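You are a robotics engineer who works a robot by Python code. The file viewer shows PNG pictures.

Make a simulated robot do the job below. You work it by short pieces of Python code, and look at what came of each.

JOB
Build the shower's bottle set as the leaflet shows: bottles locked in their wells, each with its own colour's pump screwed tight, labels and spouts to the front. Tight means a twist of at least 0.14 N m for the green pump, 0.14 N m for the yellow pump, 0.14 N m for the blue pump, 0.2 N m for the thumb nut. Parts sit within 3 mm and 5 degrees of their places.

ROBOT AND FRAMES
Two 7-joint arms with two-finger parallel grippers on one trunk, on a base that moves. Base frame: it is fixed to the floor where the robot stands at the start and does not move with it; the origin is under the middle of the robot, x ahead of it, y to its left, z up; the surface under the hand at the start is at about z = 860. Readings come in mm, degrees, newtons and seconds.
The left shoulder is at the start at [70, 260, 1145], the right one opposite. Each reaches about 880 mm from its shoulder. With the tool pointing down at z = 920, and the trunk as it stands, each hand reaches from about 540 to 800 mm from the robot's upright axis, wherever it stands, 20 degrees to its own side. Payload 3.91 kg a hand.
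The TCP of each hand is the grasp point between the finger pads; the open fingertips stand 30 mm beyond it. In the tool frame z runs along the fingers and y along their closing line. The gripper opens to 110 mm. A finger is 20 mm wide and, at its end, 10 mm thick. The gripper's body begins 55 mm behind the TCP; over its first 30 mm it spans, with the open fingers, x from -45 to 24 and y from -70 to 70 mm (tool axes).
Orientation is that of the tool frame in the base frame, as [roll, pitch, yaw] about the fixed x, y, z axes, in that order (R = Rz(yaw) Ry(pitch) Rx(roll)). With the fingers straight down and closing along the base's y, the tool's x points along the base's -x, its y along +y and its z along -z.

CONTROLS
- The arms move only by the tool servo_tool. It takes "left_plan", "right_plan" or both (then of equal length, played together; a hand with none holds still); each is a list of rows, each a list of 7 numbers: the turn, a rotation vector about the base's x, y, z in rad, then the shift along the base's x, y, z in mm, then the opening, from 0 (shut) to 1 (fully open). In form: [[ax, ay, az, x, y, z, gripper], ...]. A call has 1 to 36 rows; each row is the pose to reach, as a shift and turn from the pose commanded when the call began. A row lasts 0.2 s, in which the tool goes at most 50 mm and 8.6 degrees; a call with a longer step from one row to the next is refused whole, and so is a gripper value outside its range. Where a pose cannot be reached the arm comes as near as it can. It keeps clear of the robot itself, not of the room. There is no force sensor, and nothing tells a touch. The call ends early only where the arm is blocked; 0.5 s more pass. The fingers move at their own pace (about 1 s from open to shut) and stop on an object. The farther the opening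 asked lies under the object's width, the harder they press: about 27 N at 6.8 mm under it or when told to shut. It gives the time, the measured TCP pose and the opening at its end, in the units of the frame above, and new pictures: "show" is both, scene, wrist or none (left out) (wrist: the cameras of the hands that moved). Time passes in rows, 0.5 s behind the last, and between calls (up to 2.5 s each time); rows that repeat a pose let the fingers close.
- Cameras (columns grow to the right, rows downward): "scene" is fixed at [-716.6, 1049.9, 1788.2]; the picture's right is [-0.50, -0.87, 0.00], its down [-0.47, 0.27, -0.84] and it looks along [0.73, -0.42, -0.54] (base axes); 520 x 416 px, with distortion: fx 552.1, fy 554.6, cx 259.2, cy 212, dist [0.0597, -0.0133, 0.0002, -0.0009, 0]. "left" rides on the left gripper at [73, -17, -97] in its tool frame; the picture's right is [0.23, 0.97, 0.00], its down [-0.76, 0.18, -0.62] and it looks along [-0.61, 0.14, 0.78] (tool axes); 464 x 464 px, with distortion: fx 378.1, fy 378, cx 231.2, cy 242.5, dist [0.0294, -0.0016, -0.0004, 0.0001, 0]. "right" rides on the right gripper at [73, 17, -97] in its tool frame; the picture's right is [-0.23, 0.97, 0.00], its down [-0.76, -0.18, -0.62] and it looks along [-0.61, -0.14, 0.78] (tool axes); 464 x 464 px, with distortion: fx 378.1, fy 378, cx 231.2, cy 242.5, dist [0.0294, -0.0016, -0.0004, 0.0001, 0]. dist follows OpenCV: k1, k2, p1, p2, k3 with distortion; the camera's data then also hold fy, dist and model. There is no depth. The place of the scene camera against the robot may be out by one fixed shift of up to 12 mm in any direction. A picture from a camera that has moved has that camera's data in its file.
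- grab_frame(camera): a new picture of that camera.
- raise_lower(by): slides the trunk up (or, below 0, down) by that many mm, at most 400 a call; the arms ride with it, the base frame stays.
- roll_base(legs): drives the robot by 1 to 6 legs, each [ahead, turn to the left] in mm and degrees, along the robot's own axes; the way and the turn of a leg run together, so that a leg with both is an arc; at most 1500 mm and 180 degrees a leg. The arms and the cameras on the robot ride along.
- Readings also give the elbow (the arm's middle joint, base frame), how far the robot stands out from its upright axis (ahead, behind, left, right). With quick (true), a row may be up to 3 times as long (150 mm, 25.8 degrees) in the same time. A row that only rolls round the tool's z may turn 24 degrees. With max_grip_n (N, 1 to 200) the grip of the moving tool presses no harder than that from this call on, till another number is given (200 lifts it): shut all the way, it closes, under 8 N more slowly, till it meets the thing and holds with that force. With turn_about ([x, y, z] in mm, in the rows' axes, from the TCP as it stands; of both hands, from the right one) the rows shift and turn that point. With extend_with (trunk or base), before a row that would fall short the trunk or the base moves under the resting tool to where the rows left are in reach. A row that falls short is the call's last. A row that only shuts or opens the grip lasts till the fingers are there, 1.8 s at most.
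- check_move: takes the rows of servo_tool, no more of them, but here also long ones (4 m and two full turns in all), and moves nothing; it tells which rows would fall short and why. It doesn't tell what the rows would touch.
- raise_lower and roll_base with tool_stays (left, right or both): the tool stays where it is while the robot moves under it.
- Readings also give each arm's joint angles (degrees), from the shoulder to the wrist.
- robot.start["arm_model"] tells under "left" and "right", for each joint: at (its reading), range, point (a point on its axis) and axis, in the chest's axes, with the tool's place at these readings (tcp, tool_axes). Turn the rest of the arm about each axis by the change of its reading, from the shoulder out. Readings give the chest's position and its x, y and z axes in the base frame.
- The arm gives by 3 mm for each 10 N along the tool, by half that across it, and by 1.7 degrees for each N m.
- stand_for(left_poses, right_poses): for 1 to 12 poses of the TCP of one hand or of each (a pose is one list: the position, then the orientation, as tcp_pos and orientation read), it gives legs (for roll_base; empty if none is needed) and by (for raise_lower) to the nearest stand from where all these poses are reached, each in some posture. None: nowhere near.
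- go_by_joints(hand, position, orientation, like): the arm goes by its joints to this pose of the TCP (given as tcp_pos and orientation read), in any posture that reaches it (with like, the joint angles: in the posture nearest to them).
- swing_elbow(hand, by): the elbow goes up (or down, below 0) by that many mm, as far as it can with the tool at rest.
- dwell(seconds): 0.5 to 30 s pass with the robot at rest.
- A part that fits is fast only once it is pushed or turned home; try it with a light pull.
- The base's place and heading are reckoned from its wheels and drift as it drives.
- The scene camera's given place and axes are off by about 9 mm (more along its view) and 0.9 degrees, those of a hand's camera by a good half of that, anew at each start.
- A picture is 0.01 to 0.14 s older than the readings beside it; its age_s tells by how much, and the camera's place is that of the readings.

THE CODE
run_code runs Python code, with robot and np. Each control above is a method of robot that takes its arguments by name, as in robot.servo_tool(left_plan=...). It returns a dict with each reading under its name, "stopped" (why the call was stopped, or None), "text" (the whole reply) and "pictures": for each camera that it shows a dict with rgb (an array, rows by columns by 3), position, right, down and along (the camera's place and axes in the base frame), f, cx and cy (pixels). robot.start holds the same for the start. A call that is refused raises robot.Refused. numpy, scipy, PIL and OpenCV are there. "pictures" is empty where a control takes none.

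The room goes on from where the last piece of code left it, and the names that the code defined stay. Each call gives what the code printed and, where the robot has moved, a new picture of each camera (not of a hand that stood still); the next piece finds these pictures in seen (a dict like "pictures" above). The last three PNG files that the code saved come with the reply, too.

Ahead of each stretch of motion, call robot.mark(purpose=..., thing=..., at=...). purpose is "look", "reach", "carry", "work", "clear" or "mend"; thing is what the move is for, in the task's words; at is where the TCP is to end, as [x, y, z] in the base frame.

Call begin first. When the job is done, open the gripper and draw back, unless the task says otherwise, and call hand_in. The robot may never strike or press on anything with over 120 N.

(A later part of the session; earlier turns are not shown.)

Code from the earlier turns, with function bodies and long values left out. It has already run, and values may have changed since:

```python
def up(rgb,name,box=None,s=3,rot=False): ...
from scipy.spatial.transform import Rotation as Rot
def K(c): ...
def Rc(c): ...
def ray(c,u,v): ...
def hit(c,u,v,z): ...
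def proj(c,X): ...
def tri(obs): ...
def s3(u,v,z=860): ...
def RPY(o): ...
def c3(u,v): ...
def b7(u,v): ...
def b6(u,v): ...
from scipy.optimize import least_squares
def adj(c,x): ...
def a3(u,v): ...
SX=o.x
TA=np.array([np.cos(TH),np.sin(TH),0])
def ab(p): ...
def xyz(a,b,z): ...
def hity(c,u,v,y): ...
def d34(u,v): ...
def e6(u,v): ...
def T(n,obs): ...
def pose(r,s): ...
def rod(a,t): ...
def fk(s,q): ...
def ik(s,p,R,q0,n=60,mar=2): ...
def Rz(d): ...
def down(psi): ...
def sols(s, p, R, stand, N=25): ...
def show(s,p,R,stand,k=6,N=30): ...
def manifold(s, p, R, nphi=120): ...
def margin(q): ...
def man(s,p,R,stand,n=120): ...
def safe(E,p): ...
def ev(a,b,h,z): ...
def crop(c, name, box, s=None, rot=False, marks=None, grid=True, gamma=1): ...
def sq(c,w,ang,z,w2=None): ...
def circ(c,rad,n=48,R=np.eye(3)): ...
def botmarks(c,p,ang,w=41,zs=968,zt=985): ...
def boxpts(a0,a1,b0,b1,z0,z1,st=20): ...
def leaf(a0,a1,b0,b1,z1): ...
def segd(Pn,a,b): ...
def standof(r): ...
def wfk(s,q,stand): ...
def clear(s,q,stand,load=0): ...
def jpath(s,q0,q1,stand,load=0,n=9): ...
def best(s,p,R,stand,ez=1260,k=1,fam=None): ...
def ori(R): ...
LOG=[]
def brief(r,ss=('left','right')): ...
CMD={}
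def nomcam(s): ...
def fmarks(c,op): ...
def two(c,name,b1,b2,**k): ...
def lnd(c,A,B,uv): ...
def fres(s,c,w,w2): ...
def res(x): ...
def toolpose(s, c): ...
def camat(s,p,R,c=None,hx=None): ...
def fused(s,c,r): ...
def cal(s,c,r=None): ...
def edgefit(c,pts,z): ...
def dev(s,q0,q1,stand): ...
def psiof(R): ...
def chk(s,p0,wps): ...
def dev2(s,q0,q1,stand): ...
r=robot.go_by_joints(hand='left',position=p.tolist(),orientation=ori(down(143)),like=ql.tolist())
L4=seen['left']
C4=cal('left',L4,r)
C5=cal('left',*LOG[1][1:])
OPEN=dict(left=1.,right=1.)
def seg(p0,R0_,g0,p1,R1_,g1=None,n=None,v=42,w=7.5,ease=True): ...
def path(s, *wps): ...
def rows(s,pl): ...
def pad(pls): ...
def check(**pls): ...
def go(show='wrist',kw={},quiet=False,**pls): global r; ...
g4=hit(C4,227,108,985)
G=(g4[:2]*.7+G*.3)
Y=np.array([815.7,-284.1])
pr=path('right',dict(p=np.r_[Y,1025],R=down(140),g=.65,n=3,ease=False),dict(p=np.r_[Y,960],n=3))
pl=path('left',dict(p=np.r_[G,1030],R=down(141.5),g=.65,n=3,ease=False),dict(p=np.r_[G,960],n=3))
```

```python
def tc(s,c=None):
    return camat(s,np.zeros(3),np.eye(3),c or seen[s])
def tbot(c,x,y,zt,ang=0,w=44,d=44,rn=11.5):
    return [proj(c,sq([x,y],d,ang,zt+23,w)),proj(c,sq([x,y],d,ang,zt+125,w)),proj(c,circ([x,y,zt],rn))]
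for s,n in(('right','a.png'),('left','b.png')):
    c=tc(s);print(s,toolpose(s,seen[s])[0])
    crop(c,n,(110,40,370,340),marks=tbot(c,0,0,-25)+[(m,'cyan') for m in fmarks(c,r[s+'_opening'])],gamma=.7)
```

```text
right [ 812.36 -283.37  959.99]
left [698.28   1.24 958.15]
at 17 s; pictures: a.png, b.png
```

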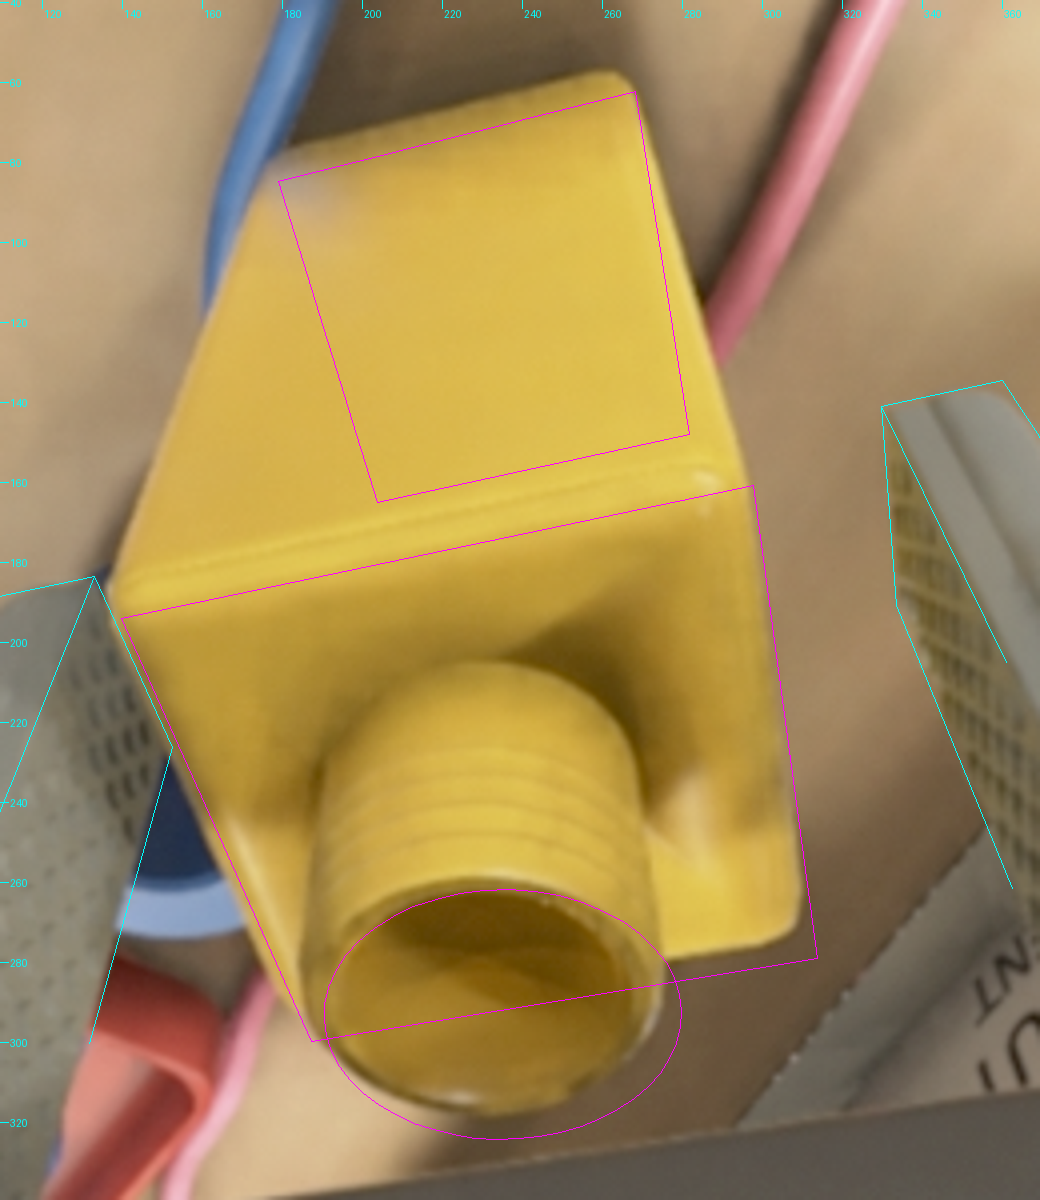

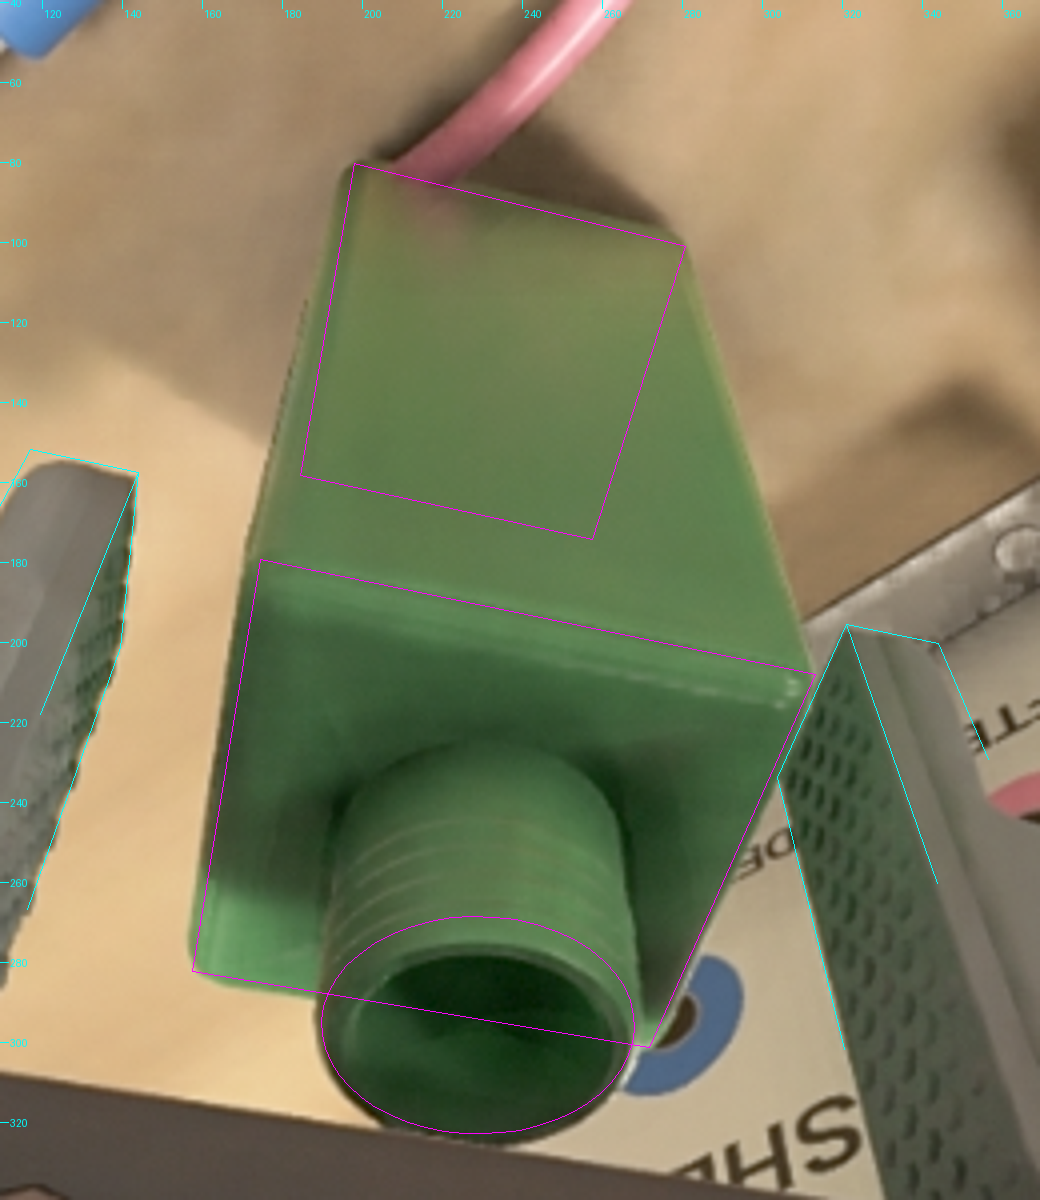

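```python
robot.mark(purpose="reach",thing="green and yellow bottles",at=np.r_[Y,960].tolist())
go(left=path('left',dict(g=0,now=True,n=1)),right=path('right',dict(g=0,now=True,n=1)))
def stand_ab(a,b,h,z=1411):
    o=xyz(a,b,0);return (o[0],o[1],h+13.2,z)
def fams(s,t,stand,psi=0,ez=1080):
    q,E,_=man(s,xyz(*t),down(psi),stand,90);out=[]
    for nm,k in(('up',q[:,2]<-75),('mid',(abs(q[:,2])<=75)),('in',q[:,2]>75)):
        k=k&(E[:,2]>ez)
        if k.any():
            i=np.argmax(margin(q[k]));out.append('%s m%d %s e%s'%(nm,margin(q[k])[i],q[k][i].round().astype(int).tolist(),ab(E[k][i]).round().astype(int).tolist()))
    return ' | '.join(out)
for S_,names in(((-50,410,35),dict(w2=(254,695,963),w2h=(254,695,1090),bar=(284,277,891),barh=(284,277,1050),n1=(210,216,891),n2=(263,-350,891),p2=(251,580,1000))),((25,480,55),dict(p1=(251,818,1000),r1=(475,642,1025),r3h=(475,770,1140),w1h=(254,763,1130),w3=(254,626,1010),hb=(250,75,892),hg=(260,-35,892),hy=(802,462,892),hyh=(802,462,1180)))):
    print(S_)
    for n,t in names.items(): print('  ',n,fams('right',t,stand_ab(*S_),103))
for n,t in dict(w1=(254,763,963),w1h=(254,763,1100),bb=(349,708,960),w3=(254,626,963)).items(): print('L ',n,fams('left',t,stand_ab(-50,410,35),-77))
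```

```text
left [696.9  -0.1 956.4] ab [ 678.5 -159.2  956.4] psi 141.6 tz [0.002, -0.004, -1.0] open 45.6 q [80.1, -15.5, -126.1, 46.5, -58.1, 14.7, -61.1] elb [ 566.   22. 1335.]
right [ 813.1 -283.7  960.8] ab [ 726.8 -461.9  960.8] psi 139.9 tz [0.001, 0.004, -1.0] open 45.4 q [78.1, 8.1, -135.5, 25.3, -53.4, 34.3, -14.1] elb [ 496. -395. 1311.]
t 18.3 stand [ 131.9    2.2    2.1 1410.7]
  err left [-0.9  0.2 -3.6] [-0.2  -0.09  0.1 ]
  err right [-2.6  0.4  0.8] [ 0.22 -0.05 -0.1 ]
(-50, 410, 35)
   w2 up m11 [76, -11, -110, 81, -70, -11, 128] e[387, 522, 1311] | mid m1 [23, -10, -58, 87, 39, -113, -34] e[234, 407, 1080]
   w2h up m12 [95, -11, -108, 96, -70, 3, 141] e[400, 528, 1434]
   bar up m14 [54, 49, -122, 129, -50, -54, 102] e[481, 137, 1241] | mid m14 [-30, 19, -19, 129, 50, -98, -78] e[95, 57, 1082] | in m0 [62, -22, 135, 129, 58, -54, 114] e[337, 515, 1225]
   barh 
   n1 up m10 [38, 58, -125, 134, -18, -67, 70] e[432, 56, 1224] | mid m10 [-45, 4, -7, 134, 59, -87, -106] e[-34, 80, 1122] | in m6 [163, 126, 136, 134, -67, -67, 74] e[286, -29, 1174]
   n2 mid m16 [-49, 59, -56, 19, 27, 47, 38] e[207, -104, 1252] | in m23 [-29, 42, 124, 26, -16, -75, -154] e[197, -68, 1189]
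   p2 up m20 [87, -3, -120, 114, -63, -15, 150] e[438, 489, 1374]
(25, 480, 55)
   p1 up m17 [86, -6, -117, 98, -64, -7, 158] e[439, 730, 1373]
   r1 up m16 [87, 41, -116, 124, -68, -17, 135] e[640, 503, 1382]
   r3h up m21 [111, 24, -125, 110, -59, 9, 138] e[581, 591, 1520]
   w1h up m18 [111, -4, -119, 122, -54, 3, 177] e[438, 711, 1533]
   w3 up m7 [95, -12, -139, 137, -48, -30, -170] e[408, 745, 1417]
   hb up m21 [-40, 62, -102, 105, 62, -29, 22] e[464, 93, 1260] | mid m16 [149, 119, 64, 105, 68, -31, 24] e[470, 108, 1240] | in m29 [123, 118, 102, 106, 52, -25, 18] e[445, 68, 1294]
   hg up m18 [-43, 59, -110, 82, 65, -19, 40] e[439, 80, 1257] | mid m18 [137, 121, 70, 82, 65, -19, 40] e[439, 80, 1257] | in m26 [124, 120, 92, 84, 57, -13, 35] e[429, 62, 1289]
   hy up m35 [62, 60, -107, 54, -48, 11, 55] e[642, 362, 1303] | mid m28 [30, 22, 37, 52, 53, -87, -130] e[518, 458, 1125] | in m23 [69, 27, 124, 48, 60, 1, 154] e[607, 521, 1276]
   hyh up m3 [126, 71, -137, 80, -80, 13, 61] e[640, 291, 1477] | mid m26 [-39, 119, 9, 85, -58, 25, 70] e[628, 316, 1539] | in m28 [117, 22, 118, 86, 52, 27, 124] e[595, 545, 1551]
L  w1 up m25 [84, 12, -121, 99, -59, -11, 50] e[132, 920, 1353]
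L  w1h up m25 [104, 12, -122, 113, -59, 2, 62] e[127, 920, 1487]
L  bb up m20 [80, -3, -116, 75, -63, -3, 44] e[187, 838, 1335] | mid m6 [22, -13, -26, 83, -2, -108, -94] e[47, 679, 1082]
L  w3 up m17 [79, -4, -117, 100, -66, -15, 68] e[190, 829, 1327]
at 18 s; pictures: scene, right, left
```

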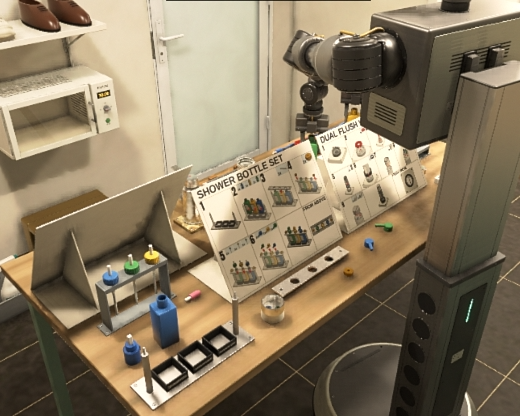

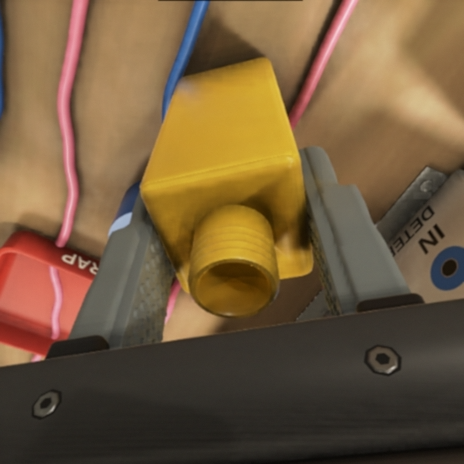

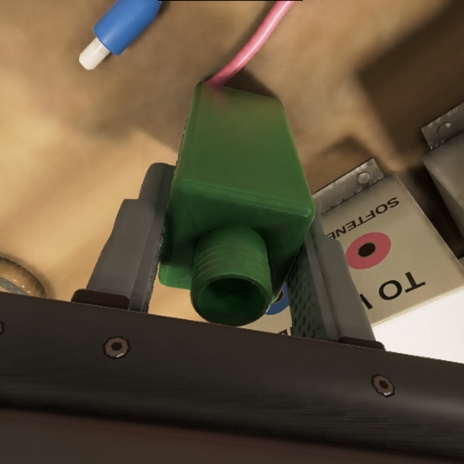

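```python
def mg(s,t,stand):
    p=xyz(*t);q,E,_=man(s,p,down(0),stand,48)
    k=(q[:,2]<-60)&((E[:,2]>1230)|((E@TA<330)&(E[:,2]>1100)))&(q[:,1]<85)
    if t[0]>560:k&=E[:,2]>1250
    return int(margin(q[k]).max()) if k.any() else -9
PH=dict(A=[('left',(254,763,963)),('left',(349,708,960)),('left',(254,626,963)),('left',(254,626,1090)),('right',(254,695,963)),('right',(254,695,1090))],
 bar=[('right',(284,277,891)),('right',(284,277,1000)),('right',(254,695,1040))],
 nuts=[('left',(210,216,891)),('left',(210,216,1000)),('right',(263,-350,891)),('right',(263,-350,1000))],
 n1R=[('right',(210,216,891)),('right',(210,216,980)),('right',(251,580,1000))],
 n2R=[('right',(263,-350,891))],p1R=[('right',(251,818,1000))],
 posts=[('left',(251,818,1000)),('right',(251,580,1000))],
 pumpL=[('left',(475,642,1025)),('left',(475,642,1140)),('left',(475,770,1140)),('left',(254,763,1130)),('left',(254,626,1130))],
 hbg=[('right',(250,75,892)),('right',(260,-35,892)),('right',(250,75,990)),('right',(254,763,1060)),('right',(254,626,1060))],
 hyR=[('right',(802,462,892))],hyL=[('left',(802,462,892))])
HS=list(range(-50,71,10))
for a0,b0 in[(-200,450),(-150,350),(-150,450),(-150,550),(-80,380),(-80,480),(-80,560),(0,400),(0,500)]:
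    print((a0,b0),HS)
    for n,ts in PH.items():
        v=[min(mg(s,t,stand_ab(a0,b0,h)) for s,t in ts) for h in HS]
        print('   %-6s'%n,' '.join('%3d'%x if x>=0 else '  .' for x in v))
```

```text
(-200, 450) [-50, -40, -30, -20, -10, 0, 10, 20, 30, 40, 50, 60, 70]
   A        .   .   .   .   .   .   .   6   .   .   .   .   .
   bar      .   .   .   .   .   .   .   8  17   .   .   .   .
   nuts     .   .   .   .   .   .   .   .   .   .   .   .   .
   n1R      .   .   .   .   .   1  12  10   .   .   .   .   .
   n2R      .   .   .   .   .   .   .   .   .   .   .   .   .
   p1R      .   .   .   .   .   .   .   .   .  14  24  25  25
   posts    .   .   .   .   .   1  12  22  24  11   .   .   .
   pumpL    .   .   .   .   .  16   .   .   .   .   .   .   .
   hbg      .   .   .   .   .   .   .   .   .   .   .   .   0
   hyR      .   .   .   .   .   .   .   .   .   .   .   .   .
   hyL      .   .   .   .   .   .   .   .   .   .   .   .   .
(-150, 350) [-50, -40, -30, -20, -10, 0, 10, 20, 30, 40, 50, 60, 70]
   A        .   .   .   .   .   .   .   .   1   .   .   .   .
   bar      .   .   .   .   .   .   .   .   3   5   1   .   .
   nuts     .   .   .   .   9   1   .   .   .   .   .   .   .
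   n1R      .   .   .   .   .   .   .   2   2   .   .   .   .
   n2R      .   .   .   .  16  37  43  52  48  23   .   .   .
   p1R      .   .   .   .   .   .   .   .   .   .   6  24  25
   posts    .   .   .   .   .   .   .   9  19  22   3   .   .
   pumpL    .   .   .   .   .   .  14   .   .   .   .   .   .
   hbg      .   .   .   .   .   .   .   .   .   .   .   .  10
   hyR      .   .   .   .   .   .   .   .   .   .   .   .   .
   hyL      .   .   .   .   .   .   .   .   .   .   .   .   .
(-150, 450) [-50, -40, -30, -20, -10, 0, 10, 20, 30, 40, 50, 60, 70]
   A        .   .   .   .   .   .   .   6   8   .   .   .   .
   bar      .   .   .   .   .   .   .   5   .   4   .   .   .
   nuts     .   .   .   .   .   .   .   .   .   .   .   .   .
   n1R      .   .   .   .   .   2   7   6   2   .   .   .   .
   n2R      .   .   .   .   .   .   .   .   .   .   .   .   .
   p1R      .   .   .   .   .   .   .   .   .  13  24  24  24
   posts    .   .   .   .   .   2  12  20  24  19   5   .   .
   pumpL    .   .   .   .   5   .  14   .   .   .   .   .   .
   hbg      .   .   .   .   .   .   .   .   .   .   .   .   0
   hyR      .   .   .   .   .   .   .   .   .   .   .   .   .
   hyL      .   .   .   .   .   .   .   .   .   .   .   .   .
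(-150, 550) [-50, -40, -30, -20, -10, 0, 10, 20, 30, 40, 50, 60, 70]
   A        .   .   .   .   .   .  10  11   .   .   .   .   .
   bar      .   .   .   .   .   0  10   2   .   .   .   .   .
   nuts     .   .   .   .   .   .   .   .   .   .   .   .   .
   n1R      .   .   .   0   6  14  15  10   .   .   .   .   .
   n2R      .   .   .   .   .   .   .   .   .   .   .   .   .
   p1R      .   .   .   .   .   .   .   3  14  24  24  24  22
   posts    .   .   .   .   6  14  22  23  19   .   .   .   .
   pumpL    .   .   .   .   .   .   .   .   .   .   .   .   .
   hbg      .   .   .   .   .   .   0   .   .   .   .   .   .
   hyR      .   .   .   .   .   .   .   .   .   .   .   .   .
   hyL      .   .   .   .   .   .   .   .   .   .   .   .   .
(-80, 380) [-50, -40, -30, -20, -10, 0, 10, 20, 30, 40, 50, 60, 70]
   A        .   .   .   .   .   .   .   .   5  12   .   .   .
   bar      .   .   .   .   .   .   .   .   1   .   .   .   .
   nuts     .   .   .   6   2   .   .   .   .   .   .   .   .
   n1R      .   .   .   .   .   .   0   .   .   .   .   .   .
   n2R      .   .   .   6  34  38  51  54  39   .   .   .   .
   p1R      .   .   .   .   .   .   .   .   .   .  12  24  24
   posts    .   .   .   .   .   .   0   9  17  22  18   5   .
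   pumpL    .   .   .   .   .   .   .  14   .   .   .   .   .
   hbg      .   .   .   .   .   .   .   .   .   .   .   .   6
   hyR      .   .   .   .   .   .   .   .   .   .   .   .   .
   hyL      .   .   .   .   .   .   .   .   .   .   .   .   .
(-80, 480) [-50, -40, -30, -20, -10, 0, 10, 20, 30, 40, 50, 60, 70]
   A        .   .   .   .   .   .   .   8  13   4   .   .   .
   bar      .   .   .   .   .   .   .   3   .   .   .   .   2
   nuts     .   .   .   .   .   .   .   .   .   .   .   .   .
   n1R      .   .   .   .   .   4   2   .   .   .   0   .   .
   n2R      .   .   .   .   .   .   .   .   .   .   .   .   .
   p1R      .   .   .   .   .   .   .   .   1  13  22  24  24
   posts    .   .   .   .   .   .  11  16  22   .   6   .   .
   pumpL    .   .   .   .   .   .   .   7   .   .   .   .   .
   hbg      .   .   .   .   .   .   .   .   .   .   .   .   .
   hyR      .   .   .   .   .   .   .   .   .   .   .   .   .
   hyL      .   .   .   .   .   .   .   .   .   .   .   .   .
(-80, 560) [-50, -40, -30, -20, -10, 0, 10, 20, 30, 40, 50, 60, 70]
   A        .   .   .   .   .   .   8   9   2   .   .   .   .
   bar      .   .   .   .   .   .   .   4   .   .   .   .   .
   nuts     .   .   .   .   .   .   .   .   .   .   .   .   .
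   n1R      .   .   .   .   6   .   4   .   .   .   .   .   .
   n2R      .   .   .   .   .   .   .   .   .   .   .   .   .
   p1R      .   .   .   .   .   .   .   2  12  20  24  23   9
   posts    .   .   .   .   4   .  19  14   .   3   .   .   .
   pumpL    .   .   .   .   .   .   9   .   .   .   .   .   .
   hbg      .   .   .   .   .   .   .   .   .   .   .   .   .
   hyR      .   .   .   .   .   .   .   .   .   .   .   .   .
   hyL      .   .   .   .   .   .   .   .   .   .   .   .   .
(0, 400) [-50, -40, -30, -20, -10, 0, 10, 20, 30, 40, 50, 60, 70]
   A        .   .   .   .   .   .   .   .   2  11   9   .   .
   bar      .   .   .   .   .   .   .   .   .   .   .   .   .
   nuts     .   .   0   0   .   .   .   .   .   .   .   .   .
   n1R      .   .   .   .   .   .   .   .   .   .   .   .   .
   n2R      .   .   0  32  38  46  59  46  28   .   .   .   .
   p1R      .   .   .   .   .   .   .   .   .   .   9  19  23
   posts    .   .   .   .   .   .   .   4  10  14  16   .   3
   pumpL    .   .   .   .   .   .   .   2   .   .   .   .   .
   hbg      .   .   .   .   .   .   .   .   .   0   5   .   0
   hyR      .   .   .   .   .   .   .   .   .   .  14  34  40
   hyL     33   4   .   .   .   .   .   .   .   .   .   .   .
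(0, 500) [-50, -40, -30, -20, -10, 0, 10, 20, 30, 40, 50, 60, 70]
   A        .   .   .   .   .   .   .   .   9   3   .   .   .
   bar      .   .   .   .   .   .   .   .   .   .   .   .   .
   nuts     .   .   .   .   .   .   .   .   .   .   .   .   .
   n1R      .   .   .   .   .   .   .   .   .   .   1   .   .
   n2R      .   .   .   .   .   .   .   .   .   .   .   .   .
   p1R      .   .   .   .   .   .   .   .   0   8  17  22  19
   posts    .   .   .   .   .   0   6  11   9   7   1   .   .
   pumpL    .   .   .   .   .   .   .   1   .   .   .   .   .
   hbg      .   .   .   .   .   .   .   .   .   .   0   .   .
   hyR      .   .   .   .   .   .   .   .   .   1  32  39  48
   hyL     21   .   .   .   .   .   .   .   .   .   .   .   .
at 18 s; pictures: none, as the robot has not moved
```

```python
DIRS=list(range(40,-151,-10))
for cz in(1411,):
 for z in(891,1000,1070,1140):
  print('z',z,'chest',cz,' dir',' '.join('%4d'%d for d in DIRS))
  for rad in(150,200,250,300,350,400,450,500,550,600,650):
    row=[]
    for d in DIRS:
        p=np.array([70,-260,0])+Rz(d)@[rad,0,0]+[0,0,z-cz];q,E,_=manifold('right',p,down(0),48)
        k=(q[:,2]<-50)&(q[:,1]<85)&(E[:,2]>-230)
        row.append('%4d'%margin(q[k]).max() if k.any() else '   .')
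    print('%22d'%rad,' '.join(row))
```

```text
z 891 chest 1411  dir   40   30   20   10    0  -10  -20  -30  -40  -50  -60  -70  -80  -90 -100 -110 -120 -130 -140 -150
                   150   11    5    7   12   16   16   16   16   16   16    .    .   16   15   16   15    3   16   16   16
                   200   13   19   15   19   21   21   21   21   21   21   21   20   20   20   20   20   21   21   21   21
                   250   18   21   22   21   23   27   27   27   27   27   27   26    .    .    .   26   17   27   27   21
                   300   21   20   23   26   27   27   31   33   35   34   34    .    .    .    .    5   34   30   27   20
                   350   21   24   25   26   27   30   30   33   36   42   42    .    .    .    .    .   28   34   26   21
                   400   19   25   26   28   29   29   32   34   37   37   46    .    .    .    .    0   36   30   25   19
                   450   16   22   27   27   29   31   31   34   34   37   42   53    .    .    .   31   37   27   22   17
                   500   10   18   25   28   29   30   31   33   35   37   42   49   11    .    0   34   32   24   18   15
                   550    3   11   16   25   28   29   30   32   32   35   38   46   50   52   46   35   25   19   15   12
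                   600    .    .    .    .    .    .    .    .    .    0   13   17   23   23   23   17    .    .    .    .
                   650    .    .    .    .    .    .    .    .    .    .    .    .    .    .    .    .    .    .    .    .
z 1000 chest 1411  dir   40   30   20   10    0  -10  -20  -30  -40  -50  -60  -70  -80  -90 -100 -110 -120 -130 -140 -150
                   150    .    .    .    .    .    .    .    .    .    .    .    .    .    .    .    .    .    .    .    .
                   200    2    2    2    2    2    2    2    2    2    2    .    .    .    .    .    .    .    2    1    1
                   250    .    .    .    .    .    .    .    .    .    .    .    .    .    .    .    .    .    .    .    .
                   300   13   12   15   11   11   14    8   11   10    .    .    .    .    .    .    .    .    .    8    7
                   350   18   23   23   23   24   24   24   24   24   24    .    .    .    .    .    .    .    4    7    6
                   400   18   24   24   24   24   24   24   24   24   24    .    .    .    .    .    .    .   18    8    4
                   450   15   23   24   24   24   24   24   24   24   24    .    .    .    .    .    .    .   16    9    4
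                   500   11   19   23   23   24   23   24   24   23   24   25    .    .    .    .    .   20   12    7    3
                   550    5   14   22   24   24   24   24   24   24   26   27    .    .    .    .    .   15    9    4    1
                   600    .    2   12   21   21   21   22   23   24   24   27   29    .    .   14   14    2    .    .    .
                   650    .    .    .    .    .    .    .    .    .    .    .    .   15   21   15    .    .    .    .    .
z 1070 chest 1411  dir   40   30   20   10    0  -10  -20  -30  -40  -50  -60  -70  -80  -90 -100 -110 -120 -130 -140 -150
                   150    .    .    .    .    .    .    .    .    .    .    .    .    .    .    .    .    .    .    .    .
                   200    .    .    .    .    .    .    .    .    .    .    .    .    .    .    .    .    .    .    .    .
                   250    2    1    1    1    1    1    1    1    0    .    .    .    .    .    .    .    .    .    .    .
                   300    .    .    .    .    .    .    .    .    .    .    .    .    .    .    .    .    .    .    .    .
                   350   14   20   16   15   20   14   15   15   15    .    .    .    .    .    .    .    .    .    .    .
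                   400   17   22   21   21   21   21   20   16   13    .    .    .    .    .    .    .    .    .    .    .
                   450   15   23   23   23   23   21   18   18   17   13    .    .    .    .    .    .    .    4    .    .
                   500   12   20   23   24   22   21   19   19   17   16    .    .    .    .    .    .    .    1    .    .
                   550    6   15   22   22   22   22   21   19   19   16   13    .    .    .    .    .    4    .    .    .
                   600    .    6   15   20   20   19   19   18   19   18   17   15    .    .    .    4    .    .    .    .
                   650    .    .    .    .    .    .    .    .    .    .    .    .    1    .    .    .    .    .    .    .
z 1140 chest 1411  dir   40   30   20   10    0  -10  -20  -30  -40  -50  -60  -70  -80  -90 -100 -110 -120 -130 -140 -150
                   150    .    .    .    .    .    .    .    .    .    .    .    .    .    .    .    .    .    .    .    .
                   200    .    .    .    .    .    .    .    .    .    .    .    .    .    .    .    .    .    .    .    .
                   250    .    .    .    .    .    .    .    .    .    .    .    .    .    .    .    .    .    .    .    .
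                   300    5    4    5    5    4    4    4    .    .    .    .    .    .    .    .    .    .    .    .    .
                   350   15   15    .   15    4    .    9    .    .    .    .    .    .    .    .    .    .    .    .    .
                   400   19   24   19   19   19   19   14    9    7    .    .    .    .    .    .    .    .    .    .    .
                   450   16   24   25   22   18   18   16   12    6    1    .    .    .    .    .    .    .    .    .    .
                   500   12   20   22   21   21   19   16   13   10    5    .    .    .    .    .    .    .    .    .    .
                   550    7   16   22   20   20   17   17   15   12    8    1    .    .    .    .    .    .    .    .    .
                   600    .    7   16   17   17   16   15   15   13   10    8    1    .    .    .    .    .    .    .    .
                   650    .    .    .    .    .    .    .    .    .    .    .    .    .    .    .    .    .    .    .    .
at 18 s; pictures: none, as the robot has not moved
```

```python
HELD=dict(left=seen['left'],right=seen['right'])
pl=path('left',dict(p=np.r_[G,1040],n=3,ease=False),dict(p=[685,70,1280],R=down(234),n=13))
pr=path('right',dict(p=np.r_[Y,1040],n=3,ease=False),dict(p=[700,-300,1280],R=down(234),n=13))
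pl[0]=(np.r_[G,975],)+pl[0][1:];pr[0]=(np.r_[Y,975],)+pr[0][1:];pl[1]=(np.r_[G,1005],)+pl[1][1:];pr[1]=(np.r_[Y,1005],)+pr[1][1:]
t=check(left=pl,right=pr);print(t)
def drive(st_ab,legs):
    a,b,h=st_ab;out=[(a,b,h)]
    for d,tn in legs:
        for k in range(10):
            h+=tn/20;a+=d/10*np.cos(np.radians(h));b+=d/10*np.sin(np.radians(h));h+=tn/20;out.append((a,b,h))
    return np.array(out)
def now_ab():
    s=standof(r);x=ab(np.array([s[0],s[1],0]));return (x[0],x[1],s[2]-13.2)
o=least_squares(lambda x:drive(now_ab(),[[x[0],0],[-380,100],[x[1],0],[130,-50.9]])[-1][:2]-[-190,370],[-100,500]);print(o.x)
LEGS=[[o.x[0],0],[-380,100],[o.x[1],0],[130,-50.9]];D=drive(now_ab(),LEGS);print(D[::10])
Sc=adj(seen['scene'],SX)
crop(Sc,'a.png',(0,0,520,416),s=2,marks=[proj(Sc,circ(xyz(a,b,0),290)) for a,b,h in D[::10]])
if t=='every row is in reach':
    robot.mark(purpose="carry",thing="green and yellow bottles",at=[700,-300,1280])
    go(left=pl,right=pr)
```

```text
every row is in reach
[-126.53  470.98]
[[ 128.92  -27.98  -11.09]
 [   4.75   -3.65  -11.09]
 [-255.13 -213.45   88.91]
 [-246.2   257.44   88.91]
 [-190.    370.     38.01]]
left [ 685.3   70.3 1278.2] ab [ 683.2  -88.  1278.2] psi -125.9 tz [0.001, 0.001, -1.0] open 45.6 q [119.3, 1.6, -115.4, 82.0, -70.0, 32.3, 41.4] elb [ 574.  133. 1586.]
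right [ 701.2 -301.  1278.7] ab [ 613.9 -453.2 1278.7] psi -125.9 tz [0.004, -0.003, -1.0] open 45.4 q [127.4, 32.1, -131.6, 93.9, -68.3, 29.4, -85.9] elb [ 384. -527. 1598.]
t 22.1 stand [ 131.1    1.5    2.1 1410.8]
  err left [ 0.3  0.3 -1.8] [ 0.08 -0.06  0.1 ]
  err right [ 1.2 -1.  -1.3] [-0.18 -0.24  0.1 ]
at 22 s; pictures: scene, right, left, a.png
```

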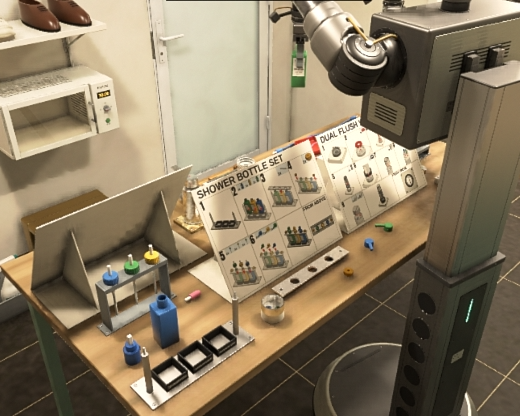

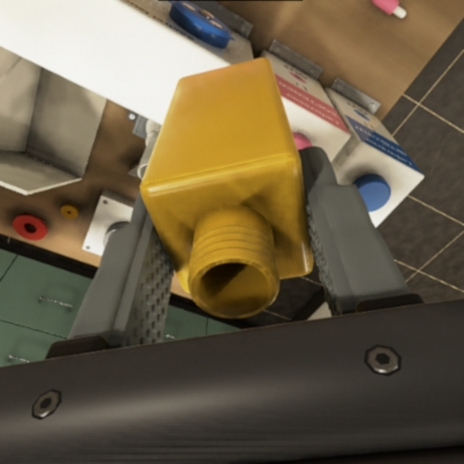

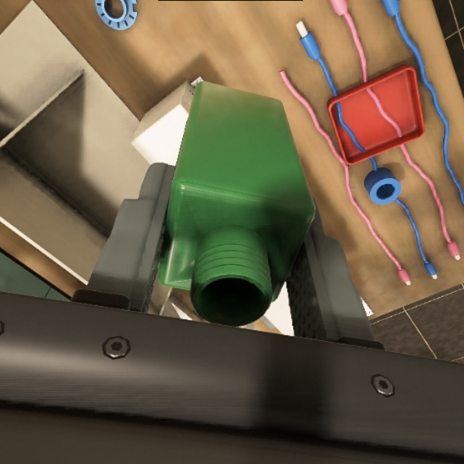

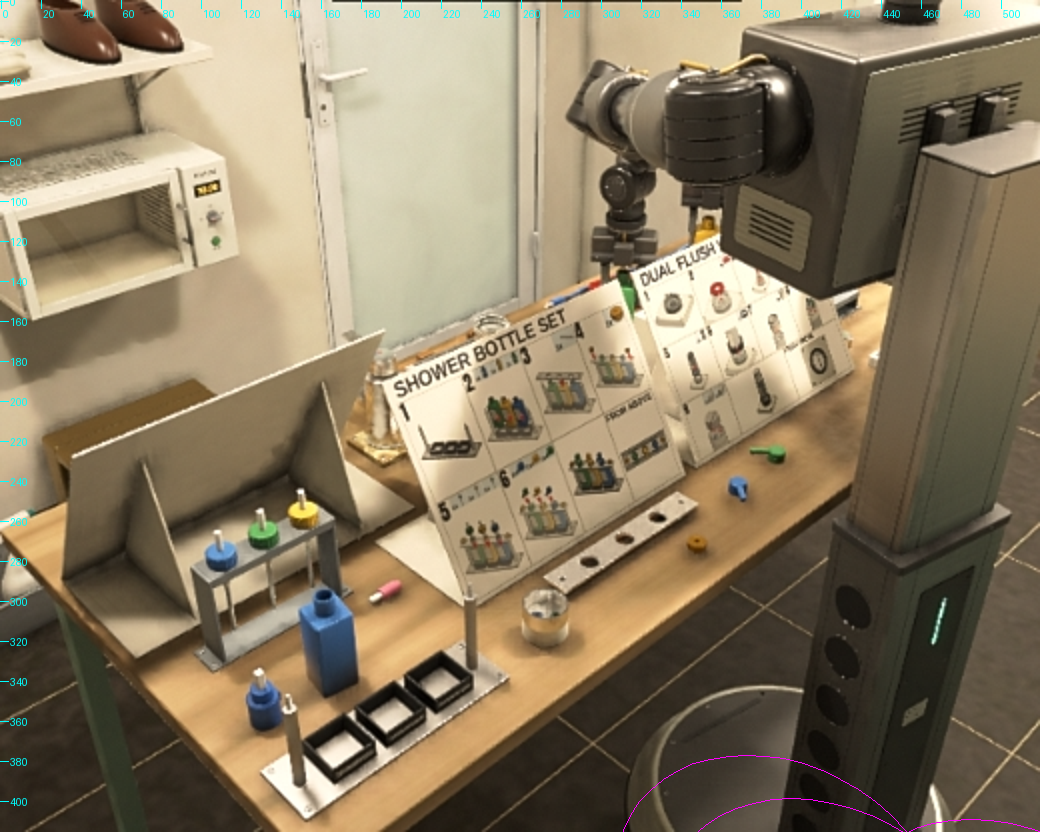

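```python
CR=cal('right',seen['right'],r);CL=cal('left',seen['left'],r)
crop(CR,'a.png',(0,180,260,380),gamma=.6)
crop(C5,'b.png',(0,60,300,360),gamma=.7)
crop(CL,'c.png',(0,220,120,320),gamma=.6)
print(ab(CR['position']),ab(C5['position']))
for uv in[(5,250),(55,300),(100,280),(170,338),(235,322),(25,362)]:
    d=ab(ray(CR,*uv));o=ab(CR['position']);print(uv,[(o+d*(a-o[0])/d[0]).round() for a in(-400,-550,-700)])
```

```text
[ 675.52 -418.47 1371.43] [ 721.25  203.29 1180.25]
(5, 250) [array([-400., -126.,  376.]), array([-550.,  -85.,  237.]), array([-700.,  -45.,   98.])]
(55, 300) [array([-400., -338.,  514.]), array([-550., -326.,  394.]), array([-700., -315.,  274.])]
(100, 280) [array([-400., -446.,  369.]), array([-550., -450.,  229.]), array([-700., -453.,   90.])]
(170, 338) [array([-400., -740.,  525.]), array([-550., -784.,  406.]), array([-700., -829.,  288.])]
(235, 322) [array([ -400., -1004.,   351.]), array([ -550., -1085.,   209.]), array([ -700., -1167.,    67.])]
(25, 362) [array([-400., -340.,  744.]), array([-550., -329.,  657.]), array([-700., -318.,  570.])]
at 22 s; pictures: a.png, b.png, c.png
```

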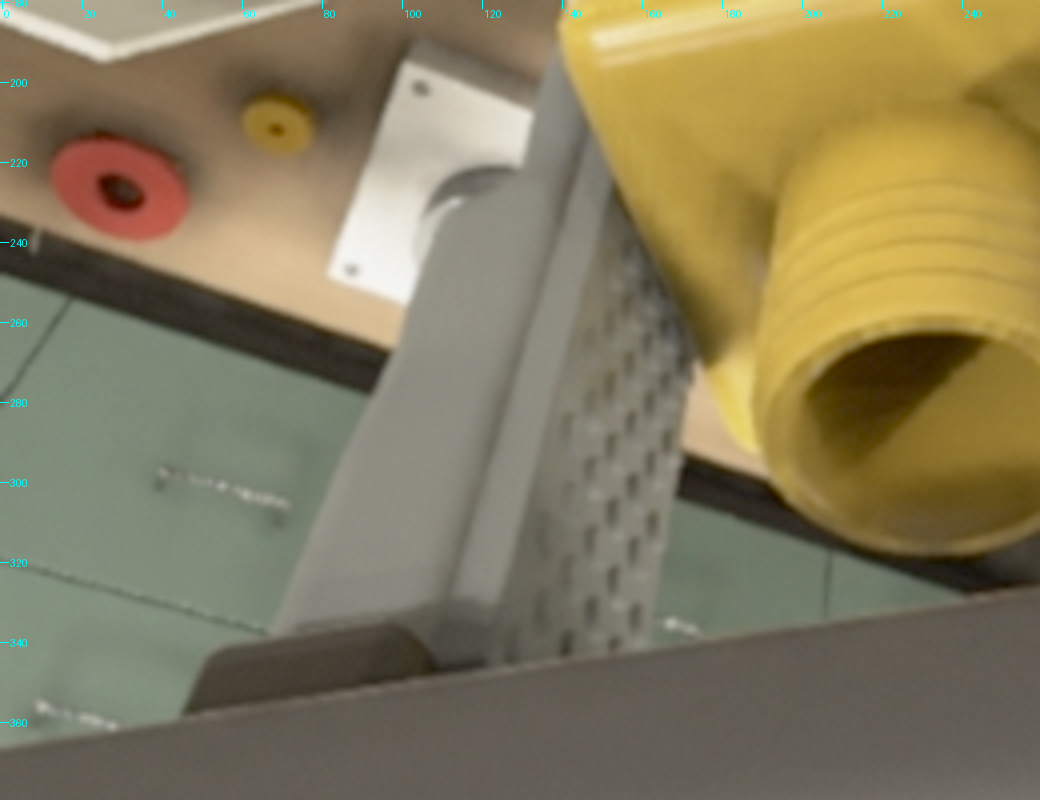

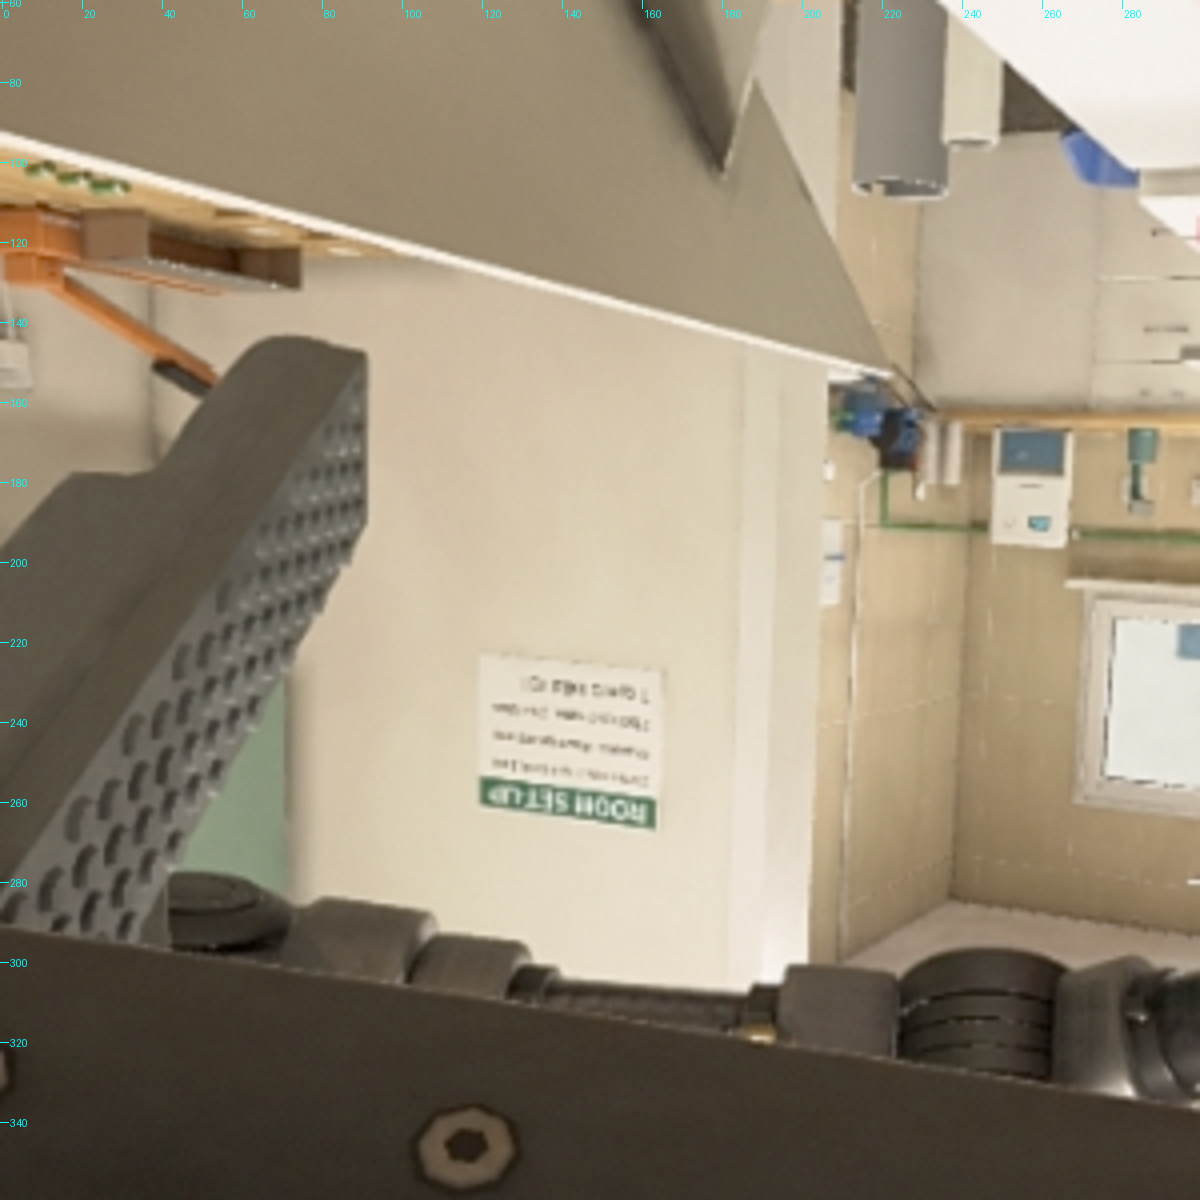

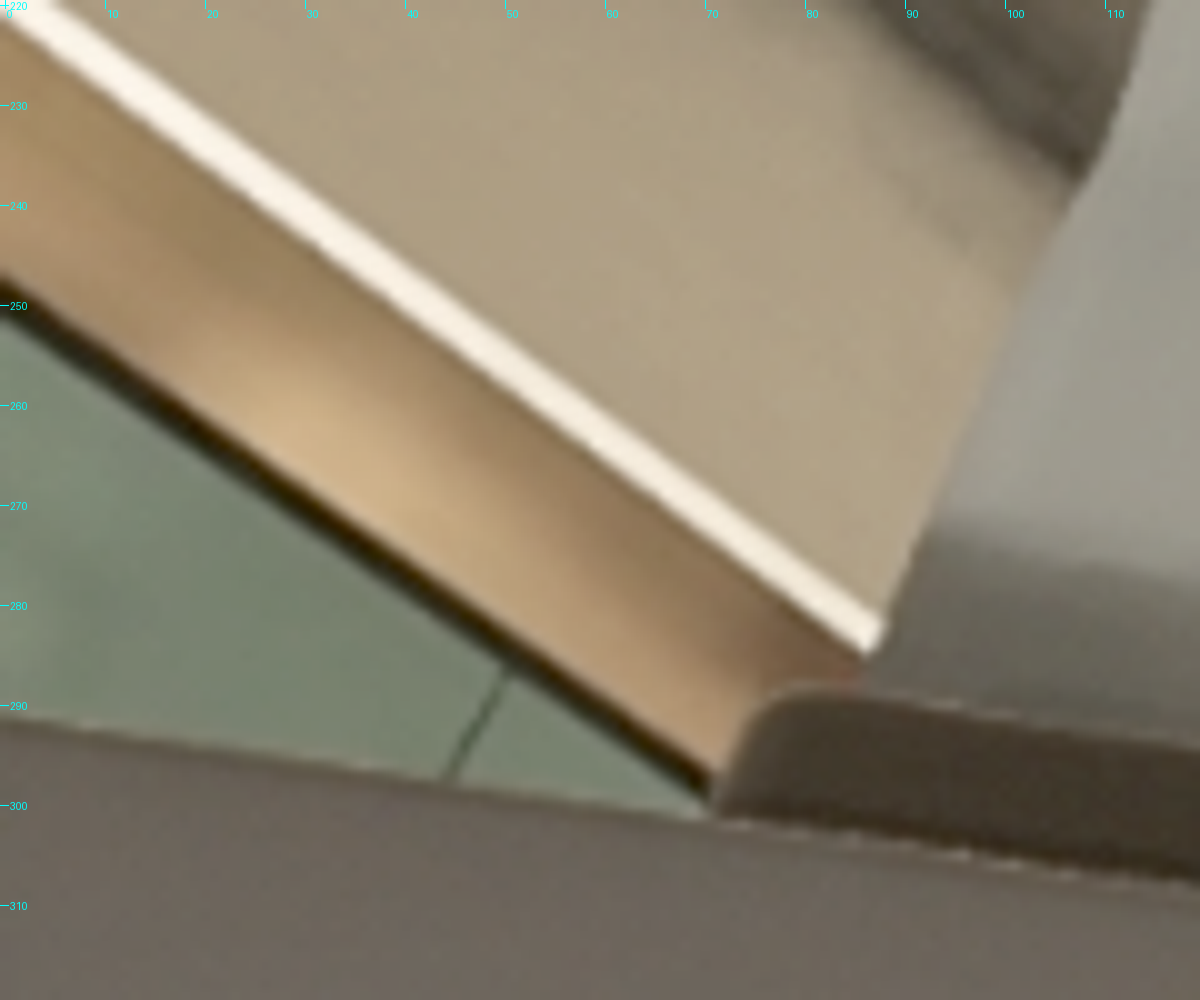

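```python
X,e=tri([(CR,17.5,254),(CL,50.6,286.3)]);print(ab(X),e)
print([ab(hit(CR,u,v,z)).round() for u,v,z in[(8,243,0),(17.5,254,100)]])
def rigid_after_drive(st0,st1):
    Q=Rz(st1[2]-st0[2]);o0=np.array([st0[0],st0[1],0]);o1=np.array([st1[0],st1[1],0])
    for s in CMD: CMD[s]=(Q@(CMD[s][0]-o0)+o1,Q@CMD[s][1])
def roll(legs):
    global r
    s0=standof(r);r=robot.roll_base(legs=[[float(a),float(b)] for a,b in legs]);rigid_after_drive(s0,standof(r));brief(r);print('ab',np.round(now_ab(),1))
    for s in CMD: print('  err',s,(np.array(r[s+'_tcp_pos'])-CMD[s][0]).round(1),np.degrees(Rot.from_matrix(pose(r,s)[1]@CMD[s][1].T).as_rotvec()).round(2))
if ab(X)[0]<-640:
    robot.mark(purpose="carry",thing="green and yellow bottles",at=xyz(260,600,1280).tolist())
    roll(LEGS)
```

```text
[  57.2  -272.13  789.02] [array([ 1.7, -3.4]), array([-2.5,  2.6])]
[array([-756.,  -22.,    0.]), array([-697.,  -95.,  100.])]
at 22 s; pictures: none, as the robot has not moved
```

```python
robot.mark(purpose="carry",thing="green and yellow bottles",at=xyz(260,600,1280).tolist())
roll(LEGS)
```

```text
left [ -15.7  806.2 1278.2] ab [ 168.8  788.5 1278.2] psi -72.7 tz [-0.001, 0.002, -1.0] open 45.6 q [119.3, 1.5, -115.3, 81.8, -70.1, 32.2, 41.2] elb [ -70.  833. 1584.]
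right [ 291.5  598.9 1280. ] ab [ 420.6  516.5 1280. ] psi -72.7 tz [0.002, 0.001, -1.0] open 45.4 q [127.2, 32.0, -131.5, 93.7, -68.4, 29.4, -86.0] elb [ 342.  288. 1594.]
t 33.0 stand [-290.4  321.9   55.4 1410.6]
ab [-209.2  379.7   42.2]
  err right [0.3 0.8 0. ] [ 0.03 -0.1  -0.03]
  err left [-1.2 -0.9 -1.8] [ 0.1   0.03 -0.03]
at 33 s; pictures: scene, right, left
```

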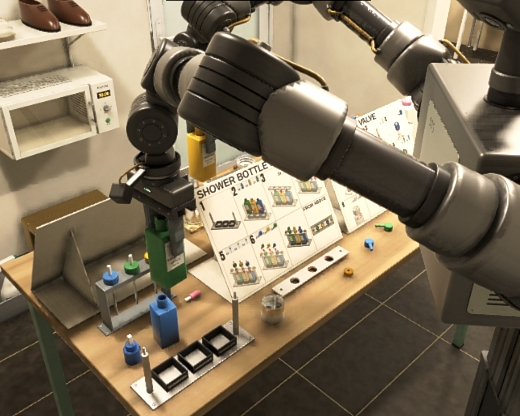

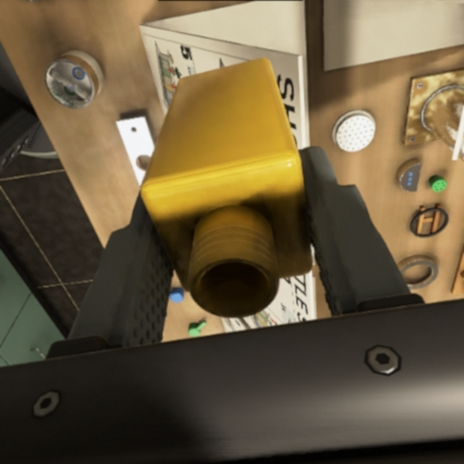

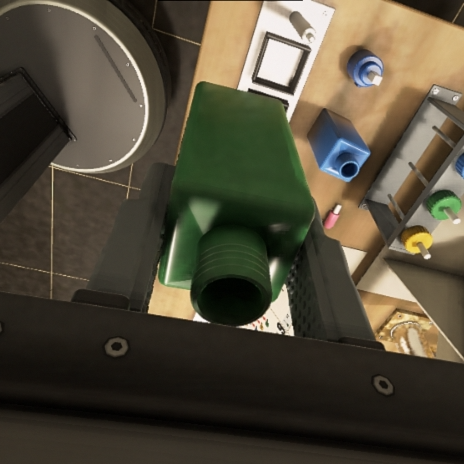

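```python
r6=r;L6=seen['left'];R6=seen['right'];C6=cal('left',L6,r);CR6=cal('right',R6,r);S6=adj(seen['scene'],SX)
print(seen['scene']['position'],seen['scene']['along'])
def W(a,b,z): return xyz(a,b,z)
crop(C6,'a.png',(200,0,400,200),marks=[proj(C6,sq(W(254,763,0),56,13.2,880)),proj(C6,circ(W(251,818,965),7)),proj(C6,circ(W(349,708,985),11))])
crop(C6,'b.png',(330,70,464,280))
crop(S6,'c.png',(130,110,240,300),gamma=.8)
```

```text
[-716.6 1050.  1788.2] [ 0.73 -0.42 -0.54]
at 33 s; pictures: a.png, b.png, c.png
```

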